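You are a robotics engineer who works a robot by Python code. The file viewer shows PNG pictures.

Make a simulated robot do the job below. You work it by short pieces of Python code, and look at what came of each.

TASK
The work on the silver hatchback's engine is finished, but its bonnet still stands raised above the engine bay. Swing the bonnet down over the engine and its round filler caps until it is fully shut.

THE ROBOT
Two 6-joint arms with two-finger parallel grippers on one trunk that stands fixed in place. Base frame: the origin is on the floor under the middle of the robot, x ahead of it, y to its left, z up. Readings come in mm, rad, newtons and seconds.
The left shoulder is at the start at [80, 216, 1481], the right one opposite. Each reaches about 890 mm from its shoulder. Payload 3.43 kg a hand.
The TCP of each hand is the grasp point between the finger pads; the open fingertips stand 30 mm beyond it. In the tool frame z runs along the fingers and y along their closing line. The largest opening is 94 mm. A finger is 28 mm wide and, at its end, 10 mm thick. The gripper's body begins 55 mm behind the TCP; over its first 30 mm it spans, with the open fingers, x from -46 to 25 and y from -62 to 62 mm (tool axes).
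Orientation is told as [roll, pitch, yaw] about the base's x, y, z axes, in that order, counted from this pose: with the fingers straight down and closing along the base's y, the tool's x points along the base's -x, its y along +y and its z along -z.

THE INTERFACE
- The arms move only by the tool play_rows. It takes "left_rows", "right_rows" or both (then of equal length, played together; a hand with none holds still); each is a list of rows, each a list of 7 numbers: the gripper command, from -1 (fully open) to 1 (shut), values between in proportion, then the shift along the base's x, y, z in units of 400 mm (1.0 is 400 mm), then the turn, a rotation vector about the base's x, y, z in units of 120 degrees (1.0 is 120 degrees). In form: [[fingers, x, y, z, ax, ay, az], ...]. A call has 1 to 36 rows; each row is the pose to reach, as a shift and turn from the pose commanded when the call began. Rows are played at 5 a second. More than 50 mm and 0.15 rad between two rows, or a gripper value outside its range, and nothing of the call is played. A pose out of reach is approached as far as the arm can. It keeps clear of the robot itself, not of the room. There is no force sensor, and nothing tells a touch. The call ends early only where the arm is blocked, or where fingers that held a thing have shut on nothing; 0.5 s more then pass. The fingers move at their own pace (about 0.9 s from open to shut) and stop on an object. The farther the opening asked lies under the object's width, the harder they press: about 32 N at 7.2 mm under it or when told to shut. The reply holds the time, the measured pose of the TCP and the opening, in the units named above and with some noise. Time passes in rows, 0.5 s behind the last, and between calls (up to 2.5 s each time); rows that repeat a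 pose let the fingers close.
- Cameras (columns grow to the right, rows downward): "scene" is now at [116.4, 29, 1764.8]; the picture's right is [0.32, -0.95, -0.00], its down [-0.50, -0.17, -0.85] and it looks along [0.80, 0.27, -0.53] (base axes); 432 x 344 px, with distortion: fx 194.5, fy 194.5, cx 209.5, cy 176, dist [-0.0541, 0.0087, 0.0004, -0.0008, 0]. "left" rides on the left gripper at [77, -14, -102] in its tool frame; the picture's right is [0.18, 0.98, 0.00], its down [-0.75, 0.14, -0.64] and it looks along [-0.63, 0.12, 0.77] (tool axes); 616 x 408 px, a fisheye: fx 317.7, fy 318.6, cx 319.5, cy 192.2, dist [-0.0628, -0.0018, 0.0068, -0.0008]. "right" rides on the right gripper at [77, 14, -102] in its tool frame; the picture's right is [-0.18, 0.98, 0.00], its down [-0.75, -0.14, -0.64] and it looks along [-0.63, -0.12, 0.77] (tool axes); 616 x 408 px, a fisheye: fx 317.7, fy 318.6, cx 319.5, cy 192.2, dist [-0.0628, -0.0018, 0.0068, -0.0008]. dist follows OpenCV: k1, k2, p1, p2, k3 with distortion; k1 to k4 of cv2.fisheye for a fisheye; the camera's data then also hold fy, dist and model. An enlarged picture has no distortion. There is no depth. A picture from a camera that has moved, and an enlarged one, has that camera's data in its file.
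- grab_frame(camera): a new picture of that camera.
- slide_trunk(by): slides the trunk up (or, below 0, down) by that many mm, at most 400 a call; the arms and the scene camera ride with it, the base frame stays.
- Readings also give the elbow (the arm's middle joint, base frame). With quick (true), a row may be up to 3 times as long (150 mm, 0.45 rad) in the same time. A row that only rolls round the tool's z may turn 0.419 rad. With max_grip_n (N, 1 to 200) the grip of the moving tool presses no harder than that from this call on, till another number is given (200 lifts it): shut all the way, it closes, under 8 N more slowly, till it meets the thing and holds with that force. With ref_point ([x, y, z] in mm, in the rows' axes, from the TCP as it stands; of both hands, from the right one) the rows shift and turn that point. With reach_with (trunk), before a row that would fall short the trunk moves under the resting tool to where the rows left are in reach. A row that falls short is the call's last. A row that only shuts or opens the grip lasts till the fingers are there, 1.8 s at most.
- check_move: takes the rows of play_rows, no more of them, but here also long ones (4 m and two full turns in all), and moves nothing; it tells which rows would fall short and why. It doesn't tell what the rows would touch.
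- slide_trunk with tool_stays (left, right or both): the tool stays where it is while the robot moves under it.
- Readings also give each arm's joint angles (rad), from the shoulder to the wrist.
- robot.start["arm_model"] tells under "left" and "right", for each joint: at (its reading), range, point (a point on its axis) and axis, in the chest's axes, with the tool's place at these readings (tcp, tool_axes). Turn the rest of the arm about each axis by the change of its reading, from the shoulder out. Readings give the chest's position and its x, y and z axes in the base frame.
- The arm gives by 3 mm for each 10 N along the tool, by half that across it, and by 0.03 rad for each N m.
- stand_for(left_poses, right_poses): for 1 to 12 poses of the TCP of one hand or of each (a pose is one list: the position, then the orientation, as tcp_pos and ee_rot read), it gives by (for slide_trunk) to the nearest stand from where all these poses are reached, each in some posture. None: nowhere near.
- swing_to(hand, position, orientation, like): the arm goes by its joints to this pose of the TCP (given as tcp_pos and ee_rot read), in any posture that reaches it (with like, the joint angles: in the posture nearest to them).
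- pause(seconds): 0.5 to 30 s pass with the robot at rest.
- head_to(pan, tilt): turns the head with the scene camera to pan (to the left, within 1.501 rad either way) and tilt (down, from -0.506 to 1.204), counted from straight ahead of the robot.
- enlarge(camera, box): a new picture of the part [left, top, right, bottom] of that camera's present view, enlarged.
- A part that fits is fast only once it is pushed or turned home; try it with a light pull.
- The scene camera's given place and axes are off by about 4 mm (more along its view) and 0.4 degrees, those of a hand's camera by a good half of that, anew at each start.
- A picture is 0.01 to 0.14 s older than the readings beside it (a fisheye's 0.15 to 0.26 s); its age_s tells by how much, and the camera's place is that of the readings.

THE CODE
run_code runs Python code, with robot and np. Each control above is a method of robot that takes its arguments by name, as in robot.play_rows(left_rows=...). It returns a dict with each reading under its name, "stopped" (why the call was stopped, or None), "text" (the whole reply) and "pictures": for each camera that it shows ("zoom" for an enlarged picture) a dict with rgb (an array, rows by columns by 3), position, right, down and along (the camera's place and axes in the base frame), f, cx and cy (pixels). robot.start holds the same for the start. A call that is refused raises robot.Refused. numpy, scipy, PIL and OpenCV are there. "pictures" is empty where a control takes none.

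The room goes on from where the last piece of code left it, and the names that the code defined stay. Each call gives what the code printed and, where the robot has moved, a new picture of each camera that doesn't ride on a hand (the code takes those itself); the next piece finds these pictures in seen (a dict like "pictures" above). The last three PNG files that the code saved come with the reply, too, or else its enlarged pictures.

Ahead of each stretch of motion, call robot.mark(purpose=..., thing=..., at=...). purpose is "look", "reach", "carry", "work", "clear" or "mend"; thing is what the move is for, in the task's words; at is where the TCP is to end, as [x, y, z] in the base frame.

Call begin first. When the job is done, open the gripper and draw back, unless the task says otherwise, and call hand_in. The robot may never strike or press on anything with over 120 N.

Request:
begin()

```text
The code runs in /workdir/runs/start0.
time_s: 0.0
left_tcp_pos: [683.5, 214.8, 1169.7]
left_ee_rot: [0.0, 0.0, 0.001]
left_width: 94.3
left_joint angles: [0.0, 0.862, 0.0, 1.148, 0.0, -2.011, 0.0]
left_elbow: [377.8, 215.3, 1275.9]
right_tcp_pos: [683.4, -215.1, 1162.0]
right_ee_rot: [0.001, 0.0, 0.0]
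right_width: 93.9
right_joint angles: [0.0, 0.853, 0.0, 1.14, 0.0, -1.993, 0.0]
right_elbow: [376.7, -216.4, 1271.4]
trunk travel left (down, up): [-813.0, 27.0]
chest position: [0.2, -0.3, 1481.0]
chest axes: [[1.0, 0.0, -0.0004], [0.0, 1.0, 0.0], [0.0004, 0.0, 1.0]]
head pan, tilt: [0.326, 0.56]
at 0 s; pictures: scene
```

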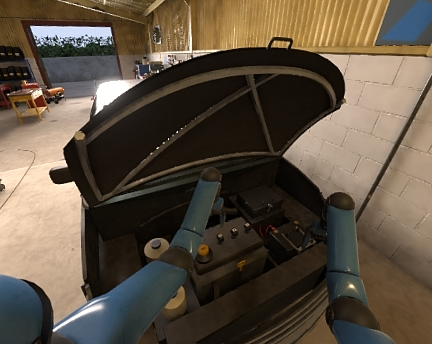

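```python
from PIL import Image
import json
print({k:v for k,v in robot.start.items() if k not in('pictures','text')})
s=robot.start['pictures']['scene']
print({k:v for k,v in s.items() if k!='rgb'})
def save(p,name,scale=1):
    im=Image.fromarray(p['rgb'].astype(np.uint8))
    if scale!=1: im=im.resize((int(im.width*scale),int(im.height*scale)),Image.LANCZOS)
    im.save(name)
save(s,'s.png',3)
L0=robot.grab_frame(camera='left')['pictures']['left'];save(L0,'l.png',2)
R0=robot.grab_frame(camera='right')['pictures']['right'];save(R0,'r.png',2)
print({k:v for k,v in L0.items() if k!='rgb'})
```

```text
{'stopped': None, 'time_s': 0.0, 'left_tcp_pos': [683.5, 214.8, 1169.7], 'left_ee_rot': [0.0, 0.0, 0.001], 'left_width': 94.3, 'left_joint angles': [0.0, 0.862, 0.0, 1.148, 0.0, -2.011, 0.0], 'left_elbow': [377.8, 215.3, 1275.9], 'right_tcp_pos': [683.4, -215.1, 1162.0], 'right_ee_rot': [0.001, 0.0, 0.0], 'right_width': 93.9, 'right_joint angles': [0.0, 0.853, 0.0, 1.14, 0.0, -1.993, 0.0], 'right_elbow': [376.7, -216.4, 1271.4], 'trunk travel left (down, up)': [-813.0, 27.0], 'chest position': [0.2, -0.3, 1481.0], 'chest axes': [[1.0, 0.0, -0.0004], [0.0, 1.0, 0.0], [0.0004, 0.0, 1.0]], 'head pan, tilt': [0.326, 0.56], 'arm_model': {'left': {'at': [0.0, 0.86307, 0.0, 1.14773, -0.00017, -2.0101, 0.00017], 'range': [[-1.8675, 1.8675], [-1.15192, 2.16421], [0.0, 0.0], [0.03491, 2.56563], [-2.86234, 2.86234], [-2.00713, 2.00713], [-3.00197, 3.00197]], 'point': [[79.4, 215.6, 102.1], [79.5, 215.6, 0.2], [162.1, 215.6, -70.4], [379.0, 215.6, -207.2], [486.7, 215.6, -197.3], [682.1, 215.6, -105.3], [682.1, 215.6, -175.3]], 'axis': [[-0.0004, 0.0, 1.0], [-0.0001, -1.0, 0.0], [0.0, 0.0, 0.0], [-0.0001, -1.0, 0.0], [-0.9046, 0.0, -0.4262], [0.0, -1.0, -0.0001], [-0.001, -0.0001, 1.0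]], 'slides': [False, False, False, False, False, False, False], 'tcp': [682.3, 215.6, -310.3], 'tool_axes': [[-1.0, -0.0002, -0.001], [-0.0002, 1.0, 0.0001], [0.001, 0.0001, -1.0]]}, 'right': {'at': [0.0, 0.85399, 0.0, 1.13953, 0.0, -1.99352, 0.0], 'range': [[-1.8675, 1.8675], [-1.15192, 2.16421], [0.0, 0.0], [0.03491, 2.56563], [-2.86234, 2.86234], [-2.00713, 2.00713], [-3.00197, 3.00197]], 'point': [[79.4, -215.6, 102.1], [79.5, -215.6, 0.2], [161.5, -215.6, -71.2], [377.1, -215.6, -209.9], [485.0, -215.6, -201.9], [681.9, -215.6, -113.2], [681.9, -215.6, -183.2]], 'axis': [[0.0004, 0.0, -1.0], [0.0, -1.0, 0.0], [0.0, 0.0, 0.0], [0.0, -1.0, 0.0], [0.9118, 0.0, 0.4106], [0.0, -1.0, 0.0], [0.0004, 0.0, -1.0]], 'slides': [False, False, False, False, False, False, False], 'tcp': [682.0, -215.6, -318.2], 'tool_axes': [[-1.0, 0.0001, -0.0004], [0.0001, 1.0, 0.0], [0.0004, 0.0, -1.0]]}}}
{'position': array([ 116.4,   29. , 1764.8]), 'right': array([ 3.207e-01, -9.472e-01, -1.000e-04]), 'down': array([-0.5035, -0.1704, -0.847 ]), 'along': array([ 0.8023,  0.2717, -0.5315]), 'f': 194.5, 'cx': 209.5, 'cy': 176.0, 'fy': 194.5, 'dist': array([-0.0541,  0.0087,  0.0004, -0.0008,  0.    ]), 'model': 'radial', 'age_s': 0.047}
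{'position': array([ 608.1,  201.3, 1272.9]), 'right': array([-1.839e-01,  9.830e-01, -8.000e-04]), 'down': array([0.7529, 0.1413, 0.6427]), 'along': array([ 0.6319,  0.1176, -0.766 ]), 'f': 317.7, 'cx': 319.5, 'cy': 192.2, 'fy': 318.6, 'dist': array([-0.0628, -0.0018,  0.0068, -0.0008]), 'model': 'fisheye', 'age_s': 0.227}
at 0 s; pictures: s.png, l.png, r.png
```

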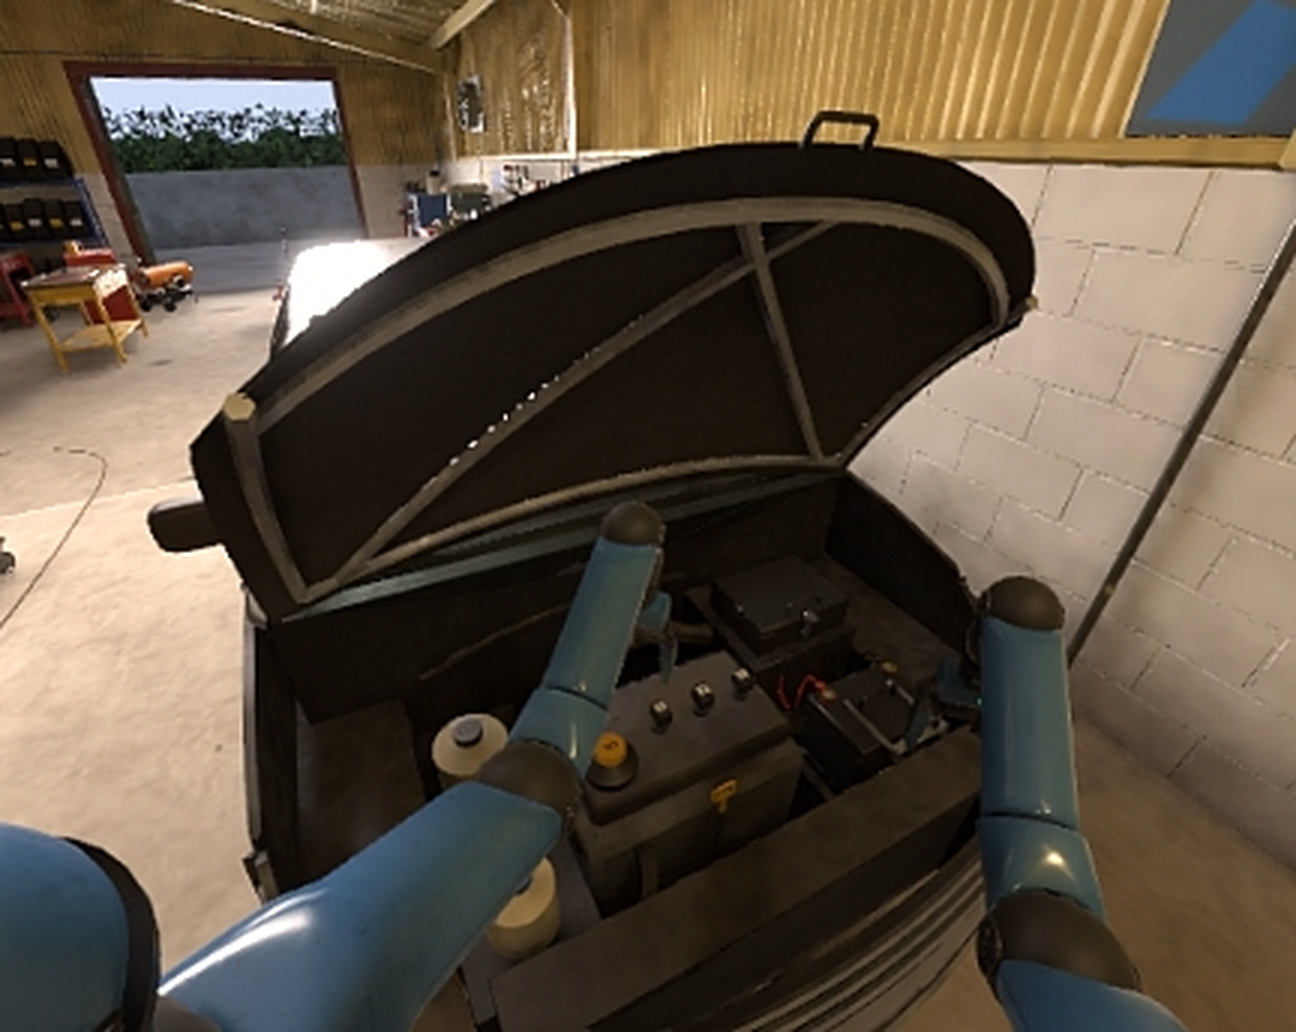

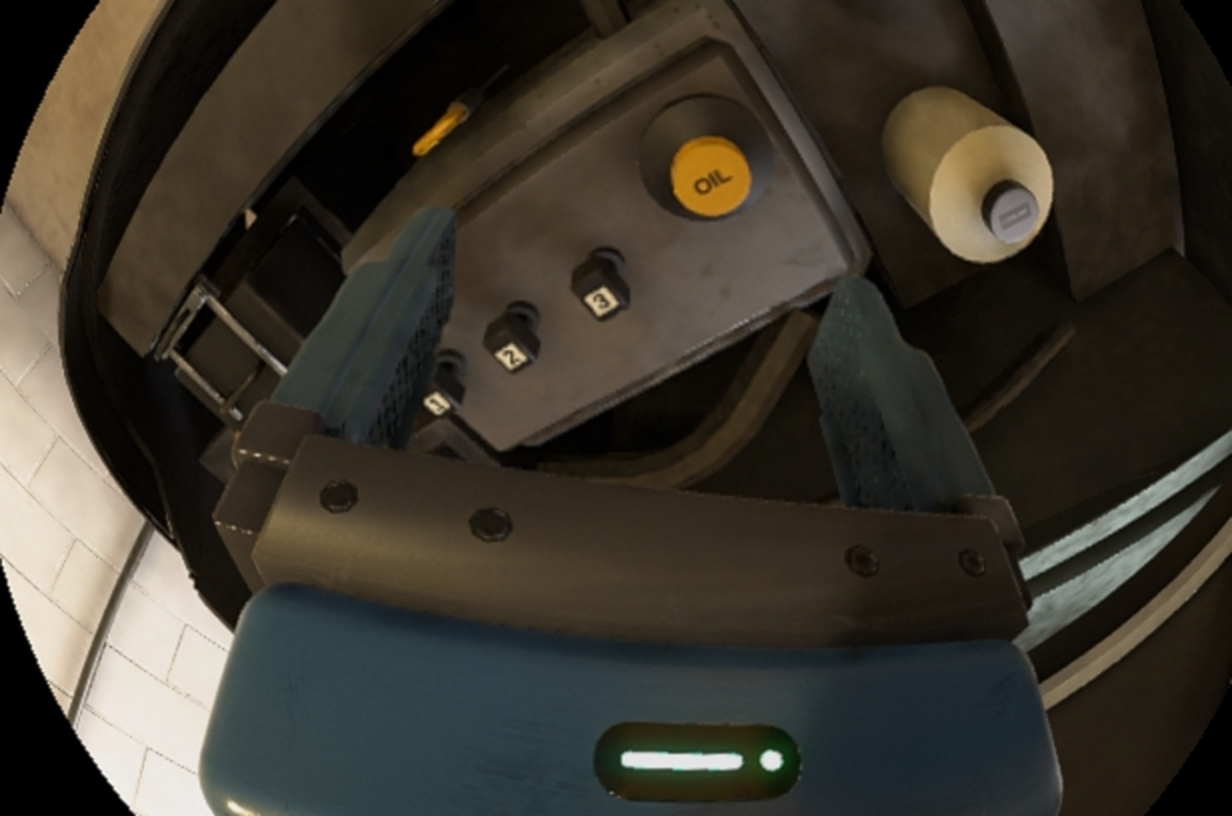

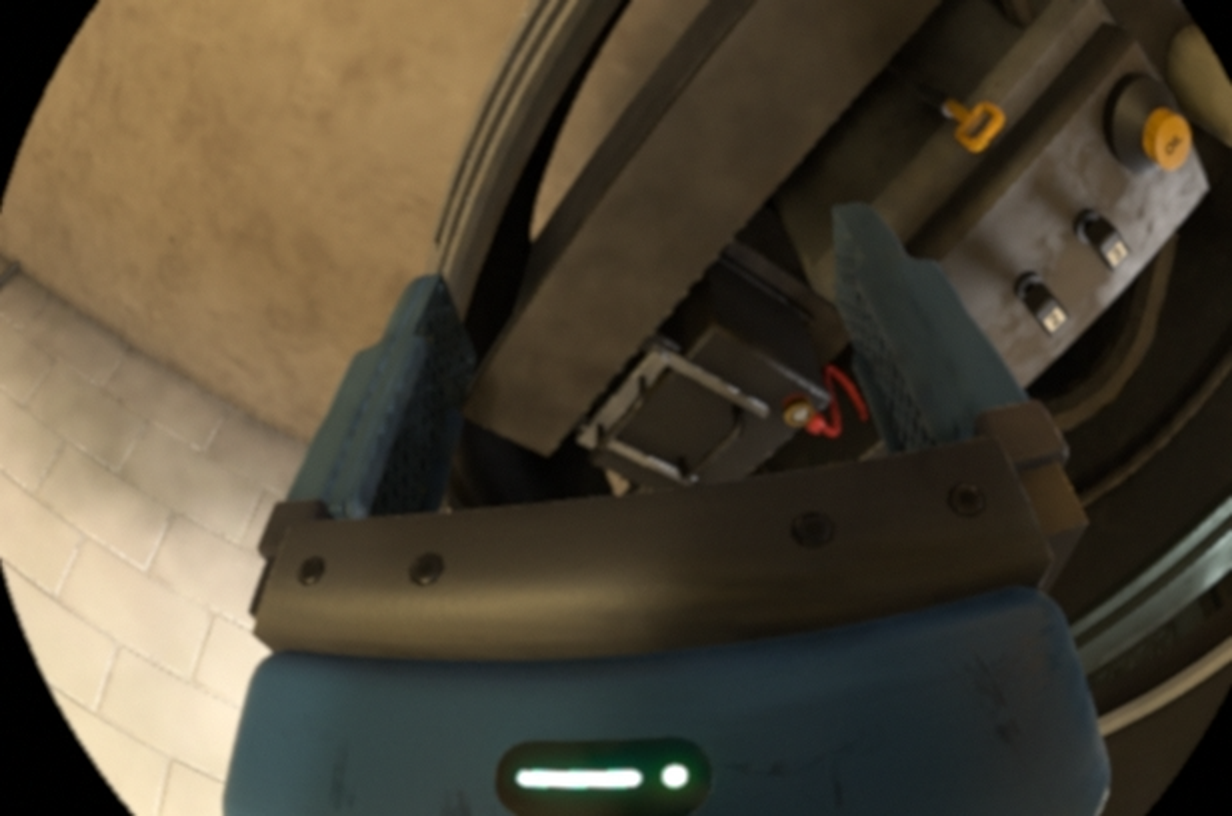

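```python
Z={}
for n,b in dict(h=[250,25,310,73],a=[40,110,160,230],b=[250,80,360,200]).items():
    r=robot.enlarge(camera='scene',box=b); p=r['pictures']['zoom']; Z[n]=p
    print(n,p['rgb'].shape,{k:v for k,v in p.items() if k!='rgb'})
    q=dict(p); q['rgb']=(255*(p['rgb']/255.)**0.6)
    save(q,n+'.png',1.5)
```

```text
h (343, 432, 3) {'position': array([ 116.4,   29. , 1764.8]), 'right': array([ 3.207e-01, -9.472e-01, -1.000e-04]), 'down': array([-0.5035, -0.1704, -0.847 ]), 'along': array([ 0.8023,  0.2717, -0.5315]), 'f': 1251.8, 'cx': -256.2, 'cy': 1018.0, 'age_s': 0.047}
a (343, 432, 3) {'position': array([ 116.4,   29. , 1764.8]), 'right': array([ 3.207e-01, -9.472e-01, -1.000e-04]), 'down': array([-0.5035, -0.1704, -0.847 ]), 'along': array([ 0.8023,  0.2717, -0.5315]), 'f': 533.1, 'cx': 526.3, 'cy': 188.9, 'age_s': 0.047}
b (343, 432, 3) {'position': array([ 116.4,   29. , 1764.8]), 'right': array([ 3.207e-01, -9.472e-01, -1.000e-04]), 'down': array([-0.5035, -0.1704, -0.847 ]), 'along': array([ 0.8023,  0.2717, -0.5315]), 'f': 532.4, 'cx': -55.5, 'cy': 275.1, 'age_s': 0.047}
at 0 s; pictures: h.png, a.png, b.png
```

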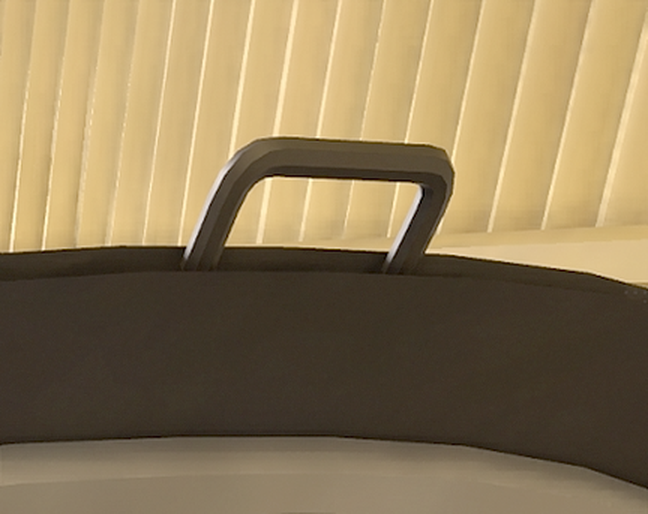

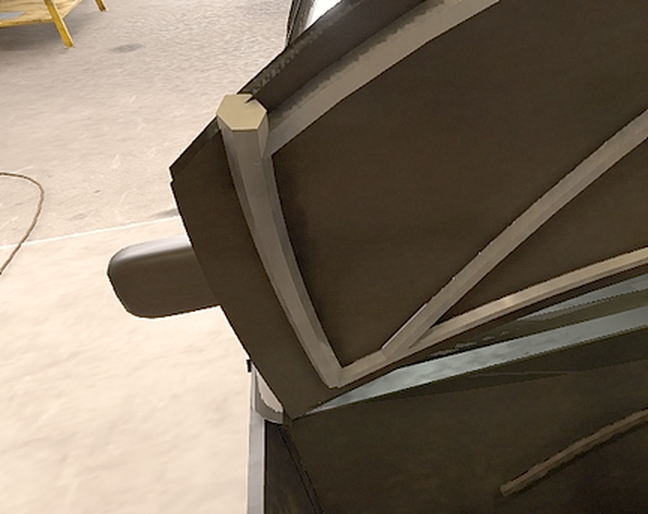

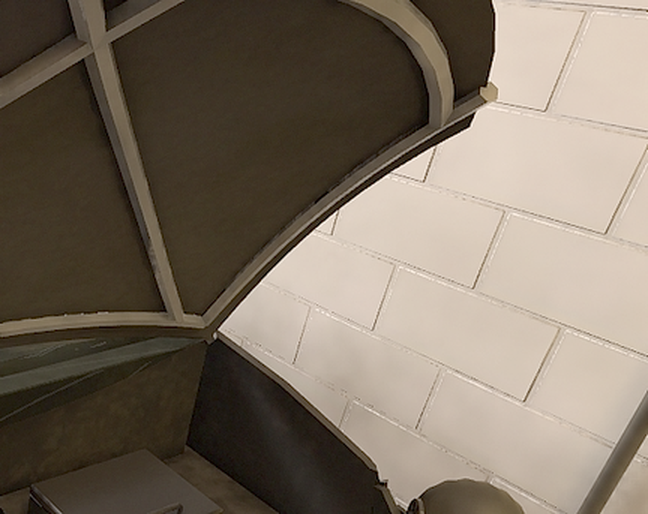

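```python
import cv2
def ray(p,u,v):
    if 'dist' in p and p.get('dist') is not None:
        K=np.array([[p['f'],0,p['cx']],[0,p.get('fy',p['f']),p['cy']],[0,0,1.]])
        pt=np.array([[[u,v]]],float)
        if p['model']=='fisheye': x,y=cv2.fisheye.undistortPoints(pt,K,np.array(p['dist'],float))[0,0]
        else: x,y=cv2.undistortPointsIter(pt,K,np.array(p['dist'],float),None,None,(3,100,1e-9))[0,0]
    else: x=(u-p['cx'])/p['f']; y=(v-p['cy'])/p['f']
    d=np.array(p['right'])*x+np.array(p['down'])*y+np.array(p['along'])
    return np.array(p['position'],float),d/np.linalg.norm(d)
def proj(p,P):
    P=np.atleast_2d(P)-np.array(p['position'])
    X=P@np.array(p['right']);Y=P@np.array(p['down']);Zz=P@np.array(p['along'])
    if p.get('dist') is not None:
        k=p['dist']
        if p['model']=='fisheye':
            r=np.hypot(X,Y);th=np.arctan2(r,Zz);td=th*(1+k[0]*th**2+k[1]*th**4+k[2]*th**6+k[3]*th**8)
            x=X/np.maximum(r,1e-9)*td;y=Y/np.maximum(r,1e-9)*td
        else:
            a=X/Zz;b=Y/Zz;r2=a*a+b*b;g=1+k[0]*r2+k[1]*r2**2+k[4]*r2**3
            x=a*g+2*k[2]*a*b+k[3]*(r2+2*a*a);y=b*g+k[2]*(r2+2*b*b)+2*k[3]*a*b
        return np.c_[x*p['f']+p['cx'],y*p.get('fy',p['f'])+p['cy']]
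    return np.c_[X/Zz*p['f']+p['cx'],Y/Zz*p['f']+p['cy']]
def mosaic(cam,base,box,S=4,tile=(100,80),gam=0.6):
    # sharp picture in the camera's own (distorted) model, scaled by S
    W=int((box[2]-box[0])*S);H=int((box[3]-box[1])*S)
    q={k:v for k,v in base.items() if k!='rgb'}
    q['f']=base['f']*S;q['fy']=base['fy']*S;q['cx']=(base['cx']-box[0])*S;q['cy']=(base['cy']-box[1])*S
    uu,vv=np.meshgrid(np.arange(W),np.arange(H));pt=np.stack([uu,vv],-1).reshape(-1,1,2).astype(float)
    K=np.array([[q['f'],0,q['cx']],[0,q['fy'],q['cy']],[0,0,1.]])
    if q['model']=='fisheye': xy=cv2.fisheye.undistortPoints(pt,K,np.array(q['dist'],float))[:,0]
    else: xy=cv2.undistortPointsIter(pt,K,np.array(q['dist'],float),None,None,(3,30,1e-9))[:,0]
    D=xy[:,:1]*q['right']+xy[:,1:]*q['down']+q['along']
    out=np.zeros((H,W,3));wt=np.zeros((H,W))
    nx=int(np.ceil((box[2]-box[0])/tile[0]*1.2));ny=int(np.ceil((box[3]-box[1])/tile[1]*1.2))
    for x0 in np.linspace(box[0],box[2]-tile[0],nx):
        for y0 in np.linspace(box[1],box[3]-tile[1],ny):
            try: z=robot.enlarge(camera=cam,box=[int(x0),int(y0),int(x0)+tile[0],int(y0)+tile[1]])['pictures']['zoom']
            except robot.Refused as e: print(e); continue
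            uv=proj(z,D*1000+z['position']).reshape(H,W,2).astype(np.float32)
            h,w=z['rgb'].shape[:2]
            ww=np.clip(np.minimum(np.minimum(uv[...,0],w-1-uv[...,0]),np.minimum(uv[...,1],h-1-uv[...,1])),0,30)*((D@z['along']).reshape(H,W)>0)
            out+=cv2.remap(z['rgb'].astype(np.float32),uv[...,0],uv[...,1],cv2.INTER_LINEAR)*ww[...,None];wt+=ww
    out/=np.maximum(wt,1e-6)[...,None]
    q['rgb']=255*(np.clip(out,0,255)/255)**gam
    return q
M0=mosaic('scene',s,[20,20,380,344],S=4,tile=(90,72))
save(M0,'m0.png')
```

```text
at 0 s; pictures: m0.png
```

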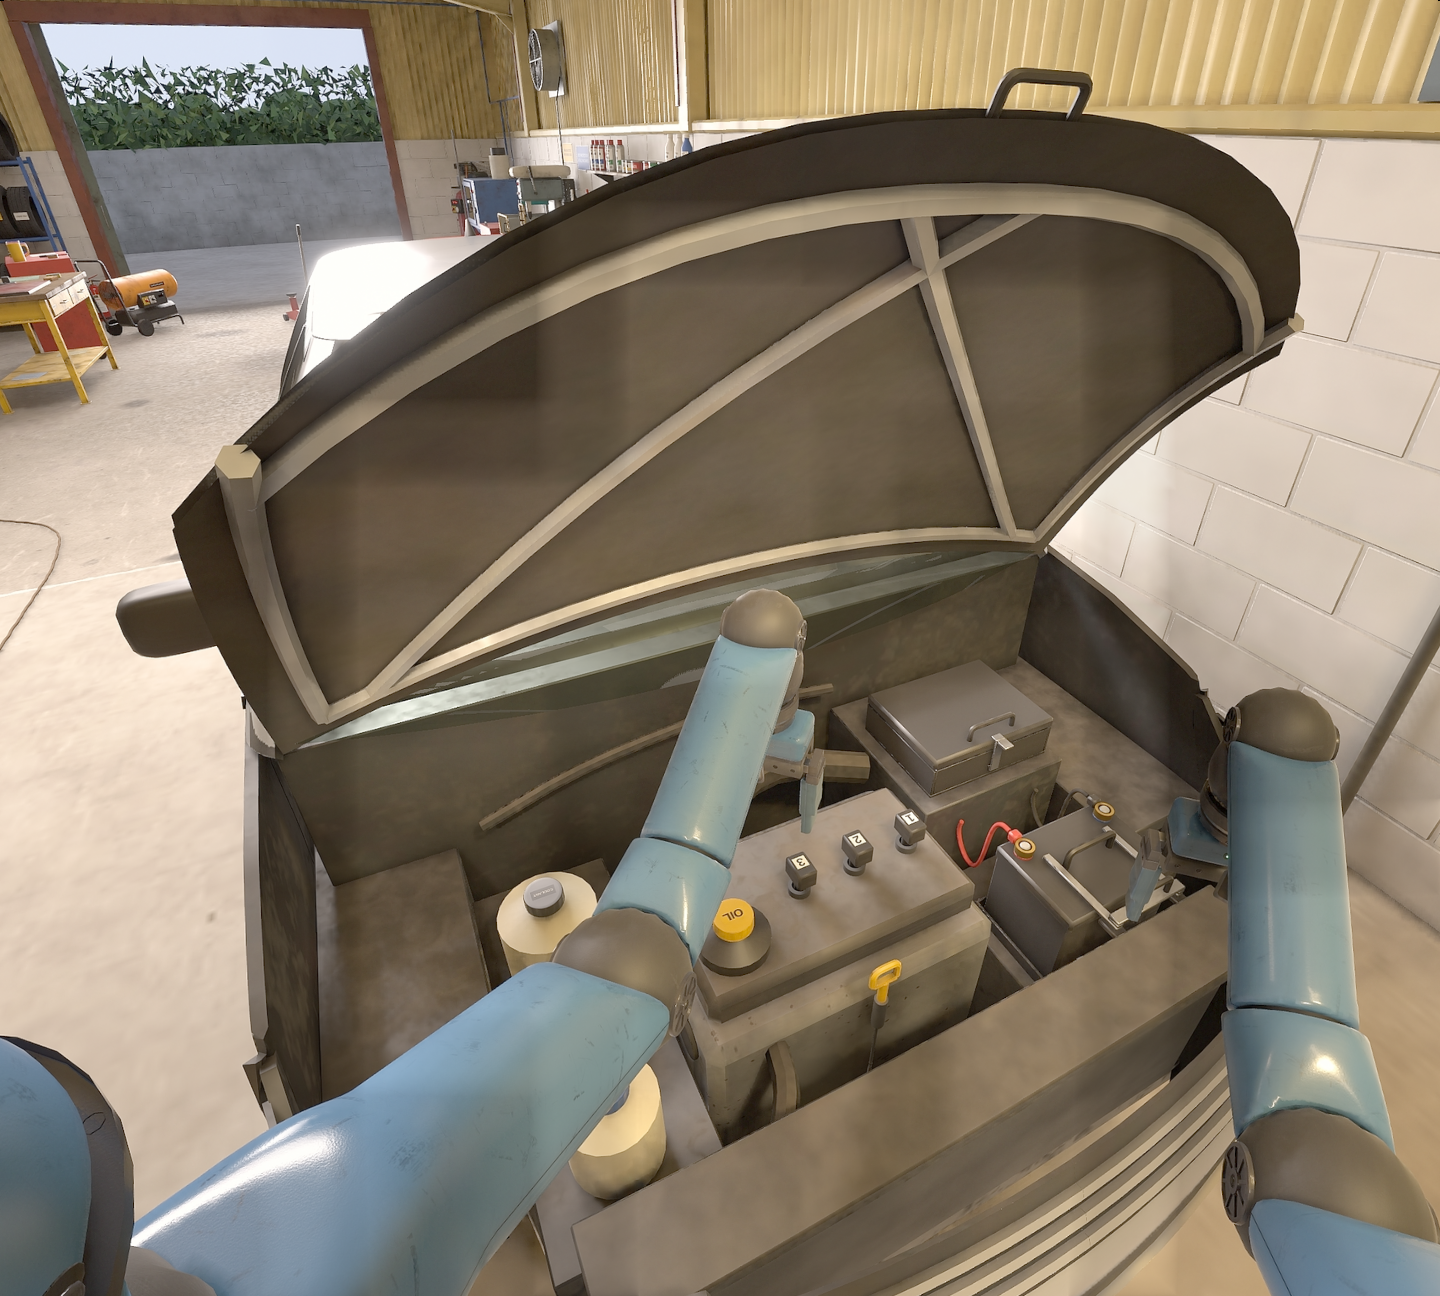

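```python
ML=mosaic('left',L0,[0,0,616,408],S=2.5,tile=(130,100))
MR=mosaic('right',R0,[0,0,616,408],S=2.5,tile=(130,100))
save(ML,'ml.png');save(MR,'mr.png')
```

```text
at 0 s; pictures: ml.png, mr.png
```

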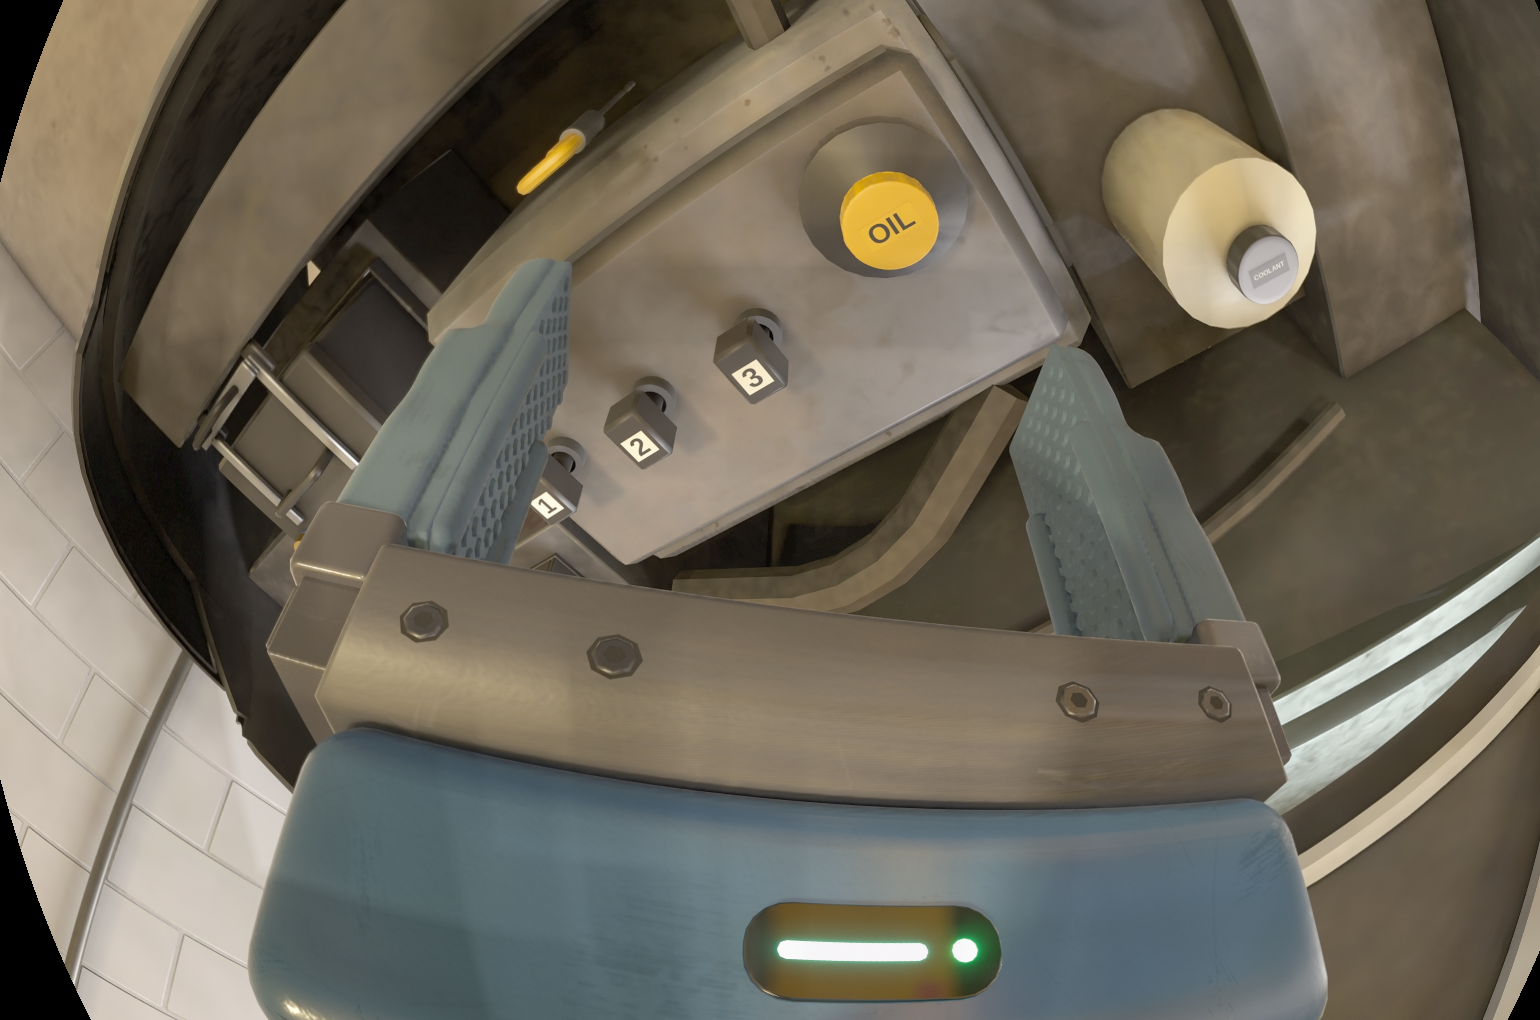

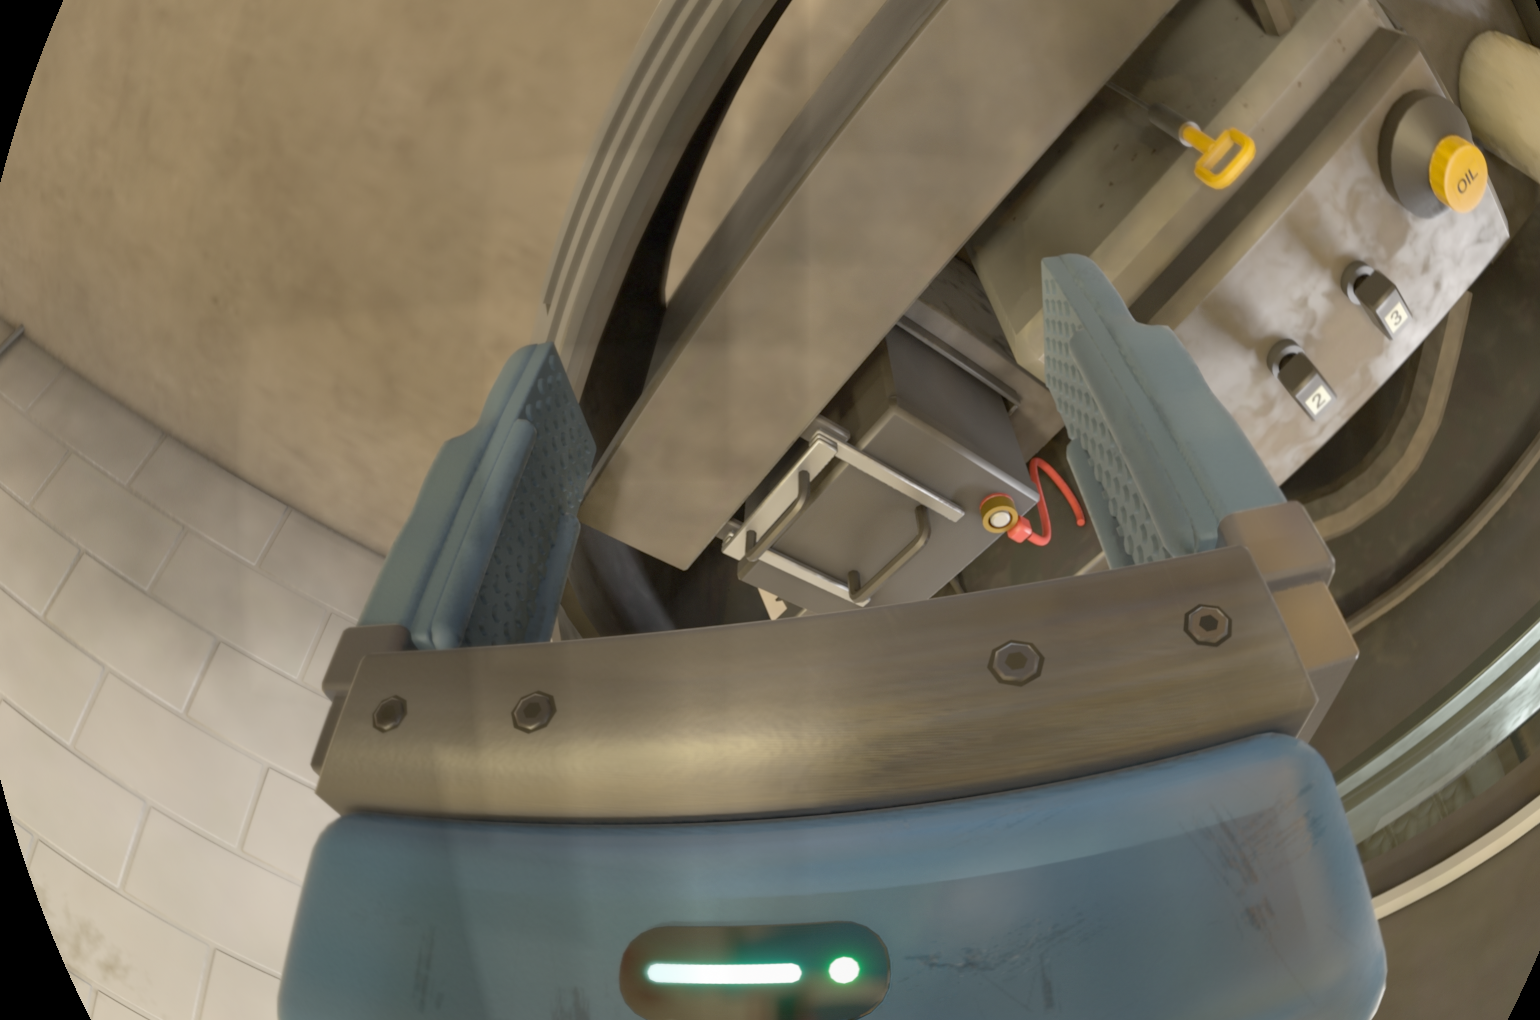

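```python
np.set_printoptions(precision=3,suppress=True,linewidth=160)
def tri(*obs):
    A=np.zeros((3,3));b=np.zeros(3);R=[]
    for p,u,v in obs:
        o,d=ray(p,u,v);Mx=np.eye(3)-np.outer(d,d);A+=Mx;b+=Mx@o;R.append((o,Mx))
    X=np.linalg.solve(A,b)
    return X,[round(float(np.linalg.norm(Mx@(X-o))),1) for o,Mx in R]
F=dict(oil=[(M0,735,914),(ML,891,227),(MR,1468,180)],
n3=[(M0,801,861),(ML,752,377),(MR,1396,317)],
n2=[(M0,858,839),(ML,640,447),(MR,1318,400)],
n1=[(M0,910,818),(ML,547,506)],
cool=[(M0,542,891),(ML,1269,270)],
term=[(M0,1025,847),(MR,1000,520)],
hose=[(M0,483,826),(ML,1338,409)],
tw1=[(M0,458,850),(ML,1346,377)],
tw2=[(M0,335,885),(ML,1467,309)],
slam1=[(ML,181,447),(MR,686,570)],
slam2=[(ML,121,385),(MR,580,521)],
notchR=[(M0,1205,692),(ML,239,720)],
)
P={}
for k,o in F.items():
    P[k],e=tri(*o);print(k,P[k].round(1),e)
# symmetric pairs (left,right) in M0
pairs=dict(hexa=[(238,461),(1297,324)],ribcorner=[(326,716),(1036,539)],rear=[(284,756),(1044,553)],corner=[(173,516),(1283,343)],
 hfoot=[(993,116),(1073,118)],htop=[(1016,77),(1086,80)],fw=[(335,885),(1019,658)],diag=[(372,692),(1011,534)],fr=[(265,490),(1253,349)])
Ns=[]
for k,(a,b) in pairs.items():
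    n=np.cross(ray(M0,*a)[1],ray(M0,*b)[1]);n/=np.linalg.norm(n)
    d=np.cross(n,[0,0,1]);d/=np.linalg.norm(d);d*=np.sign(d[1]);print(k,n,np.degrees(np.arctan2(-d[0],d[1])))
```

```text
oil [768.3 284.8 836.6] [6.5, 1.4, 6.2]
n3 [890.3 222.6 834.4] [7.6, 1.3, 6.4]
n2 [963.  151.9 832.6] [6.8, 1.1, 5.8]
n1 [1031.4   82.4  839. ] [3.5, 3.5]
cool [732.8 575.  813.5] [5.0, 5.0]
term [1115.4 -110.1  748.6] [3.7, 3.7]
hose [851.3 776.5 761.7] [4.8, 4.8]
tw1 [844.  841.8 688. ] [2.8, 2.8]
tw2 [705.9 993.8 687.2] [4.0, 4.0]
slam1 [1125.  -409.6  743.5] [0.1, 0.1]
slam2 [1047.  -490.9  743.4] [0.8, 0.8]
notchR [1523.5 -417.1  857.6] [3.6, 3.6]
hexa [-0.205 -0.201 -0.958] 44.39825944902906
ribcorner [-0.395 -0.389 -0.832] 44.54271979743137
rear [-0.409 -0.411 -0.815] 45.12811529535134
corner [-0.231 -0.236 -0.944] 45.631560226549105
hfoot [ 0.03   0.011 -1.   ] 20.579209425392342
htop [ 0.064  0.036 -0.997] 29.410065445350025
fw [-0.49  -0.497 -0.716] 45.40624459844884
diag [-0.384 -0.383 -0.84 ] 44.924477526493085
fr [-0.23  -0.224 -0.947] 44.14581740932341
at 0 s; pictures: none, as the robot has not moved
```

```python
yaw=np.radians(45)
A=np.array([np.cos(yaw),np.sin(yaw),0]);B=np.array([-np.sin(yaw),np.cos(yaw),0]);U=np.array([0,0,1.]);C=np.array([A,B,U])
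def onz(p,u,v,z):
    o,d=ray(p,u,v);return o+d*(z-o[2])/d[2]
for k in P: print(k,(C@P[k]).round(0))
print('slam L',C@onz(M0,573,1222,743.5)); print('fw',C@onz(M0,335,885,687),C@onz(M0,1019,658,687))
print('cam',C@M0['position'])
def sym(p,a,b,b0):
    o,d1=ray(p,*a);_,d2=ray(p,*b);o=C@o;d1=C@d1;d2=C@d2
    o2=o.copy();o2[1]=2*b0-o[1];d2=d2*[1,-1,1]
    t=np.linalg.lstsq(np.c_[d1,-d2],o2-o,rcond=None)[0]
    X1=o+t[0]*d1;X2=o2+t[1]*d2
    return (X1+X2)/2,np.linalg.norm(X1-X2)
pairs['notch']=[(262,1055),(1205,692)]
for b0 in(-560,-575):
  print(b0)
  for k,(a,b) in pairs.items():
    X,e=sym(M0,a,b,b0);print(k,X.round(0),'half',round(X[1]-b0),round(e,1))
```

```text
oil [ 745. -342.  837.]
n3 [ 787. -472.  834.]
n2 [ 788. -573.  833.]
n1 [ 788. -671.  839.]
cool [ 925. -112.  814.]
term [ 711. -867.  749.]
hose [1151.  -53.  762.]
tw1 [1192.   -2.  688.]
tw2 [1202.  204.  687.]
slam1 [  506. -1085.   743.]
slam2 [  393. -1088.   743.]
notchR [  782. -1372.   858.]
slam L [518.244 -35.022 743.5  ]
fw [1207.802  204.108  687.   ] [ 1218.659 -1327.114   687.   ]
cam [ 102.813  -61.801 1764.8  ]
-560
hexa [ 726.   39. 1576.] half 599 3.6
ribcorner [1161.  115. 1058.] half 675 6.0
rear [1200.  194.  985.] half 754 2.0
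corner [ 771.  101. 1533.] half 661 4.8
hfoot [ 633. -519. 1787.] half 41 1.1
htop [ 620. -525. 1811.] half 35 1.4
fw [1214.  205.  686.] half 765 7.6
diag [1166.   47. 1078.] half 607 0.9
fr [ 774.   35. 1535.] half 595 5.7
notch [785. 248. 866.] half 808 8.1
-575
hexa [ 745.   42. 1570.] half 617 3.7
ribcorner [1193.  120. 1036.] half 695 6.2
rear [1233.  202.  962.] half 777 2.0
corner [ 791.  106. 1526.] half 681 4.9
hfoot [ 649. -533. 1787.] half 42 1.1
htop [ 636. -539. 1813.] half 36 1.4
fw [1248.  213.  654.] half 788 7.8
diag [1198.   50. 1058.] half 625 0.9
fr [ 794.   38. 1528.] half 613 5.9
notch [806. 257. 839.] half 832 8.3
at 0 s; pictures: none, as the robot has not moved
```

```python
def view(cam,base,Pt,half=14,fov=None,N=900,gam=0.55,up=(0,0,1)):
    # enlarged picture re-projected to look straight at Pt
    uv=proj(base,Pt)[0];h,w=base['rgb'].shape[:2]
    box=[max(0,int(uv[0]-half*1.3)),max(0,int(uv[1]-half)),min(w,int(uv[0]+half*1.3)),min(h,int(uv[1]+half))]
    z=robot.enlarge(camera=cam,box=box)['pictures']['zoom']
    al=np.array(Pt)-z['position'];al/=np.linalg.norm(al);ri=np.cross(al,up);ri/=np.linalg.norm(ri);dn=np.cross(al,ri)
    f=N/2/(half/base['f'])
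    q=dict(position=z['position'],right=ri,down=dn,along=al,f=f,cx=N/2,cy=N/2)
    uu,vv=np.meshgrid(np.arange(N),np.arange(N));D=((uu.reshape(-1,1)-N/2)*ri+(vv.reshape(-1,1)-N/2)*dn)/f+al
    m=proj(z,D*1000+z['position']).reshape(N,N,2).astype(np.float32)
    im=cv2.remap(z['rgb'].astype(np.float32),m[...,0],m[...,1],cv2.INTER_CUBIC)
    q['rgb']=255*(np.clip(im,0,255)/255)**gam
    return q
W=lambda a,b,z: C.T@np.array([a,b,z],float)
VH=view('scene',s,W(625,-560,1800),18);save(VH,'vh.png')
VL=view('scene',s,W(1200,194,985),20);save(VL,'vl.png')
VR=view('scene',s,W(1200,-1314,985),16);save(VR,'vr.png')
```

```text
at 0 s; pictures: vh.png, vl.png, vr.png
```

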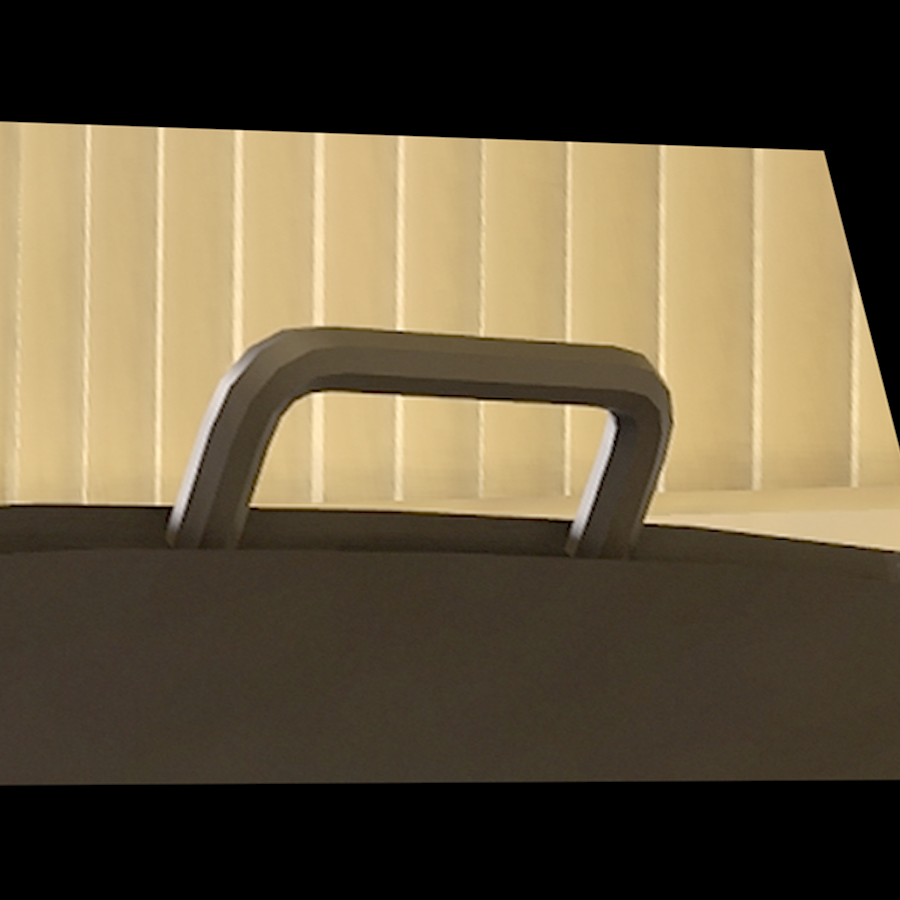

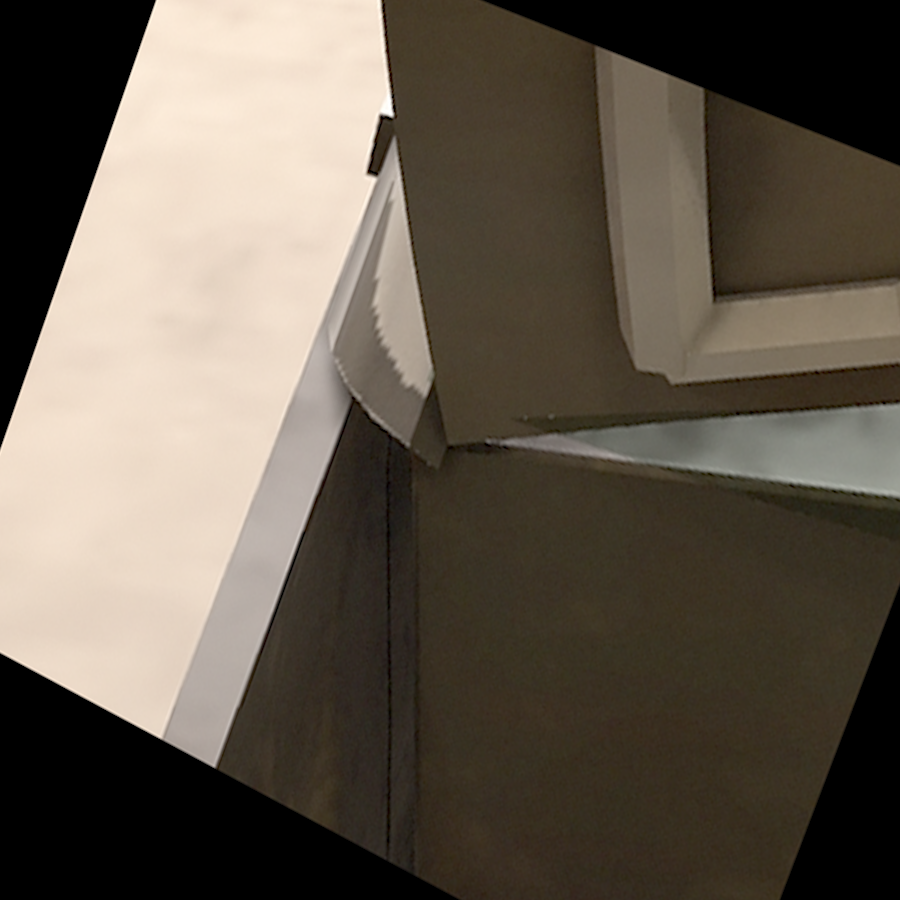

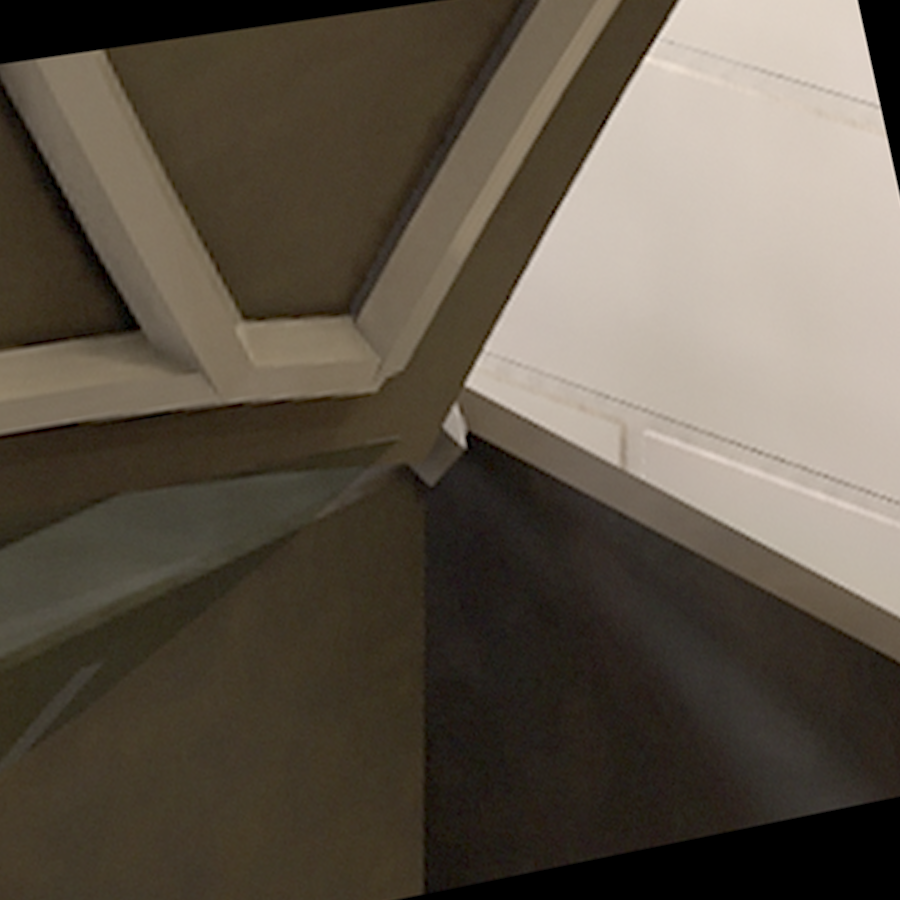

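```python
from scipy.spatial.transform import Rotation as Rot, Slerp
from scipy.optimize import least_squares
AM=robot.start['arm_model']
R00=np.diag([-1.,1,-1])
def fk(h,q,cz=1481.,pts=False):
    m=AM[h];R=np.eye(3);t=np.zeros(3);PP=[]
    for i in range(7):
        ax=np.array(m['axis'][i]);p=np.array(m['point'][i]);PP.append(R@p+t+[0,0,cz])
        if np.linalg.norm(ax)<.5: continue
        Ri=Rot.from_rotvec(ax/np.linalg.norm(ax)*(q[i]-m['at'][i])).as_matrix()
        t=t+R@(p-Ri@p);R=R@Ri
    out=(R@np.array(m['tcp'])+t+[0,0,cz],R@np.array(m['tool_axes']).T)
    return out+(PP,) if pts else out
idx=[0,1,3,4,5,6]
def ik(h,p,R,q0,cz=1481.):
    rg=np.array(AM[h]['range'])[idx]
    def f(x):
        q=np.zeros(7);q[idx]=x;a,b=fk(h,q,cz)
        return np.r_[a-p,300*Rot.from_matrix(b@R.T).as_rotvec()]
    r=least_squares(f,np.clip(np.array(q0)[idx],rg[:,0]+1e-4,rg[:,1]-1e-4),bounds=(rg[:,0],rg[:,1]))
    q=np.zeros(7);q[idx]=r.x;return q,np.linalg.norm(r.fun)
def rpy(R): return Rot.from_matrix(R@R00.T).as_euler('xyz')
def fromrpy(e): return Rot.from_euler('xyz',e).as_matrix()@R00
def toolR(pitch,side,dyaw=0):
    p=np.radians(pitch);z=A*np.cos(p)-U*np.sin(p);x=side*B;R=np.c_[x,np.cross(z,x),z]
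    up=np.cross(z,B)
    return Rot.from_rotvec(up*np.radians(dyaw)).as_matrix()@R
for cz in(1481,1508):
  for side in(1,-1):
    for pit,dy in((0,0),(-5,0),(0,-10),(10,-10),(0,-15)):
        R=toolR(pit,side,dy);q,e=ik('right',W(620,-561,1811)-12*R[:,2],R,[0,1.6,0,.6,.5,-1,0],cz);print(cz,side,pit,dy,q,round(e,1))
for side in (1,-1):
  q=[0,1.6,0,.6,.5,-1,0]
  for th in np.arange(55,-12,-6):
    pit=min(25,55-th);R=toolR(pit,side);p=W(1200-1009*np.cos(np.radians(th)),-561,985+1009*np.sin(np.radians(th)))-12*R[:,2]
    q,e=ik('right',p,R,q,1481);print(th,p.round(),q,round(e,1))
```

```text
1481 1 0 0 [-0.174  1.962  0.     0.218  0.884 -0.822  0.884] 9.3
1481 1 -5 0 [-0.172  1.939  0.     0.218  0.987 -0.754  0.798] 1.9
1481 1 0 -10 [-0.226  1.856  0.     0.474  0.531 -0.834  1.195] 0.0
1481 1 10 -10 [-0.231  2.017  0.     0.218  0.476 -0.887  1.165] 14.0
1481 1 0 -15 [-0.256  1.814  0.     0.576  0.359 -0.851  1.329] 0.0
1481 -1 0 0 [-0.173  1.962  0.     0.218  0.884 -0.822 -2.258] 9.4
1481 -1 -5 0 [-0.172  1.939  0.     0.218  0.988 -0.754 -2.344] 2.0
1481 -1 0 -10 [-0.226  1.857  0.     0.474  0.532 -0.834 -1.947] 0.0
1481 -1 10 -10 [-0.231  2.017  0.     0.218  0.477 -0.887 -1.977] 14.0
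1481 -1 0 -15 [-0.256  1.814  0.     0.575  0.359 -0.851 -1.813] 0.0
1508 1 0 0 [-0.171  1.855  0.     0.375  0.856 -0.869  0.932] 0.0
1508 1 -5 0 [-0.172  1.746  0.     0.555  0.876 -0.844  0.959] 0.0
1508 1 0 -10 [-0.226  1.724  0.     0.682  0.5   -0.9    1.244] 0.0
1508 1 10 -10 [-0.229  1.987  0.     0.218  0.492 -0.879  1.144] 1.6
1508 1 0 -15 [-0.256  1.698  0.     0.747  0.343 -0.904  1.354] 0.0
1508 -1 0 0 [-0.171  1.856  0.     0.373  0.856 -0.869 -2.211] 0.0
1508 -1 -5 0 [-0.172  1.746  0.     0.555  0.876 -0.843 -2.183] 0.0
1508 -1 0 -10 [-0.226  1.724  0.     0.682  0.5   -0.9   -1.898] 0.0
1508 -1 10 -10 [-0.229  1.987  0.     0.218  0.492 -0.879 -1.998] 1.6
1508 -1 0 -15 [-0.256  1.698  0.     0.746  0.343 -0.904 -1.788] 0.0
55 [ 827.   34. 1812.] [-0.175  1.962  0.     0.218  0.883 -0.819  0.885] 10.4
49 [ 769.  -25. 1748.] [-0.069  2.049  0.     0.035  0.96  -1.016  0.771] 55.1
43 [ 715.  -78. 1676.] [ 0.038  2.019  0.     0.035  0.972 -1.263  0.728] 113.5
37 [ 667. -126. 1596.] [ 0.138  1.948  0.     0.035  0.981 -1.463  0.646] 163.2
31 [ 626. -167. 1510.] [ 0.227  1.83   0.     0.035  0.977 -1.6    0.525] 203.2
25 [ 591. -202. 1416.] [ 0.332  1.626  0.     0.035  1.067 -1.647  0.288] 235.0
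19 [ 563. -230. 1319.] [ 0.431  1.373  0.     0.035  1.172 -1.64  -0.004] 243.5
13 [ 542. -251. 1217.] [ 0.51   1.12   0.     0.035  1.26  -1.587 -0.289] 225.1
7 [ 529. -264. 1113.] [ 0.561  0.907  0.     0.035  1.33  -1.492 -0.527] 183.9
1 [ 524. -269. 1008.] [ 0.576  0.743  0.     0.035  1.394 -1.356 -0.707] 126.5
-5 [ 527. -267.  902.] [ 0.548  0.622  0.     0.035  1.472 -1.191 -0.837] 58.2
-11 [ 537. -256.  798.] [ 0.478  0.451  0.     0.218  1.512 -1.02  -0.816] 15.3
55 [ 827.   34. 1812.] [-0.175  1.962  0.     0.218  0.883 -0.819 -2.257] 10.4
49 [ 769.  -25. 1748.] [-0.069  2.049  0.     0.035  0.96  -1.016 -2.371] 55.0
43 [ 715.  -78. 1676.] [ 0.038  2.019  0.     0.035  0.972 -1.263 -2.414] 113.5
37 [ 667. -126. 1596.] [ 0.138  1.948  0.     0.035  0.981 -1.463 -2.496] 163.2
31 [ 626. -167. 1510.] [ 0.227  1.83   0.     0.035  0.977 -1.6   -2.617] 203.1
25 [ 591. -202. 1416.] [ 0.332  1.626  0.     0.035  1.067 -1.646 -2.854] 235.0
19 [ 563. -230. 1319.] [ 0.409  1.418  0.     0.035  1.115 -1.639 -3.002] 245.6
13 [ 542. -251. 1217.] [ 0.466  0.181  0.     2.074  1.038 -1.618 -2.398] 0.0
7 [ 529. -264. 1113.] [ 0.514  0.052  0.     1.883  1.067 -1.494 -2.698] 0.0
1 [ 524. -269. 1008.] [ 0.533  0.022  0.     1.585  1.115 -1.359 -3.   ] 0.0
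-5 [ 527. -267.  902.] [ 0.456  0.036  0.     1.383  1.045 -1.187 -3.002] 54.2
-11 [ 537. -256.  798.] [ 0.341  0.087  0.     1.134  0.991 -0.953 -3.002] 105.6
at 0 s; pictures: none, as the robot has not moved
```

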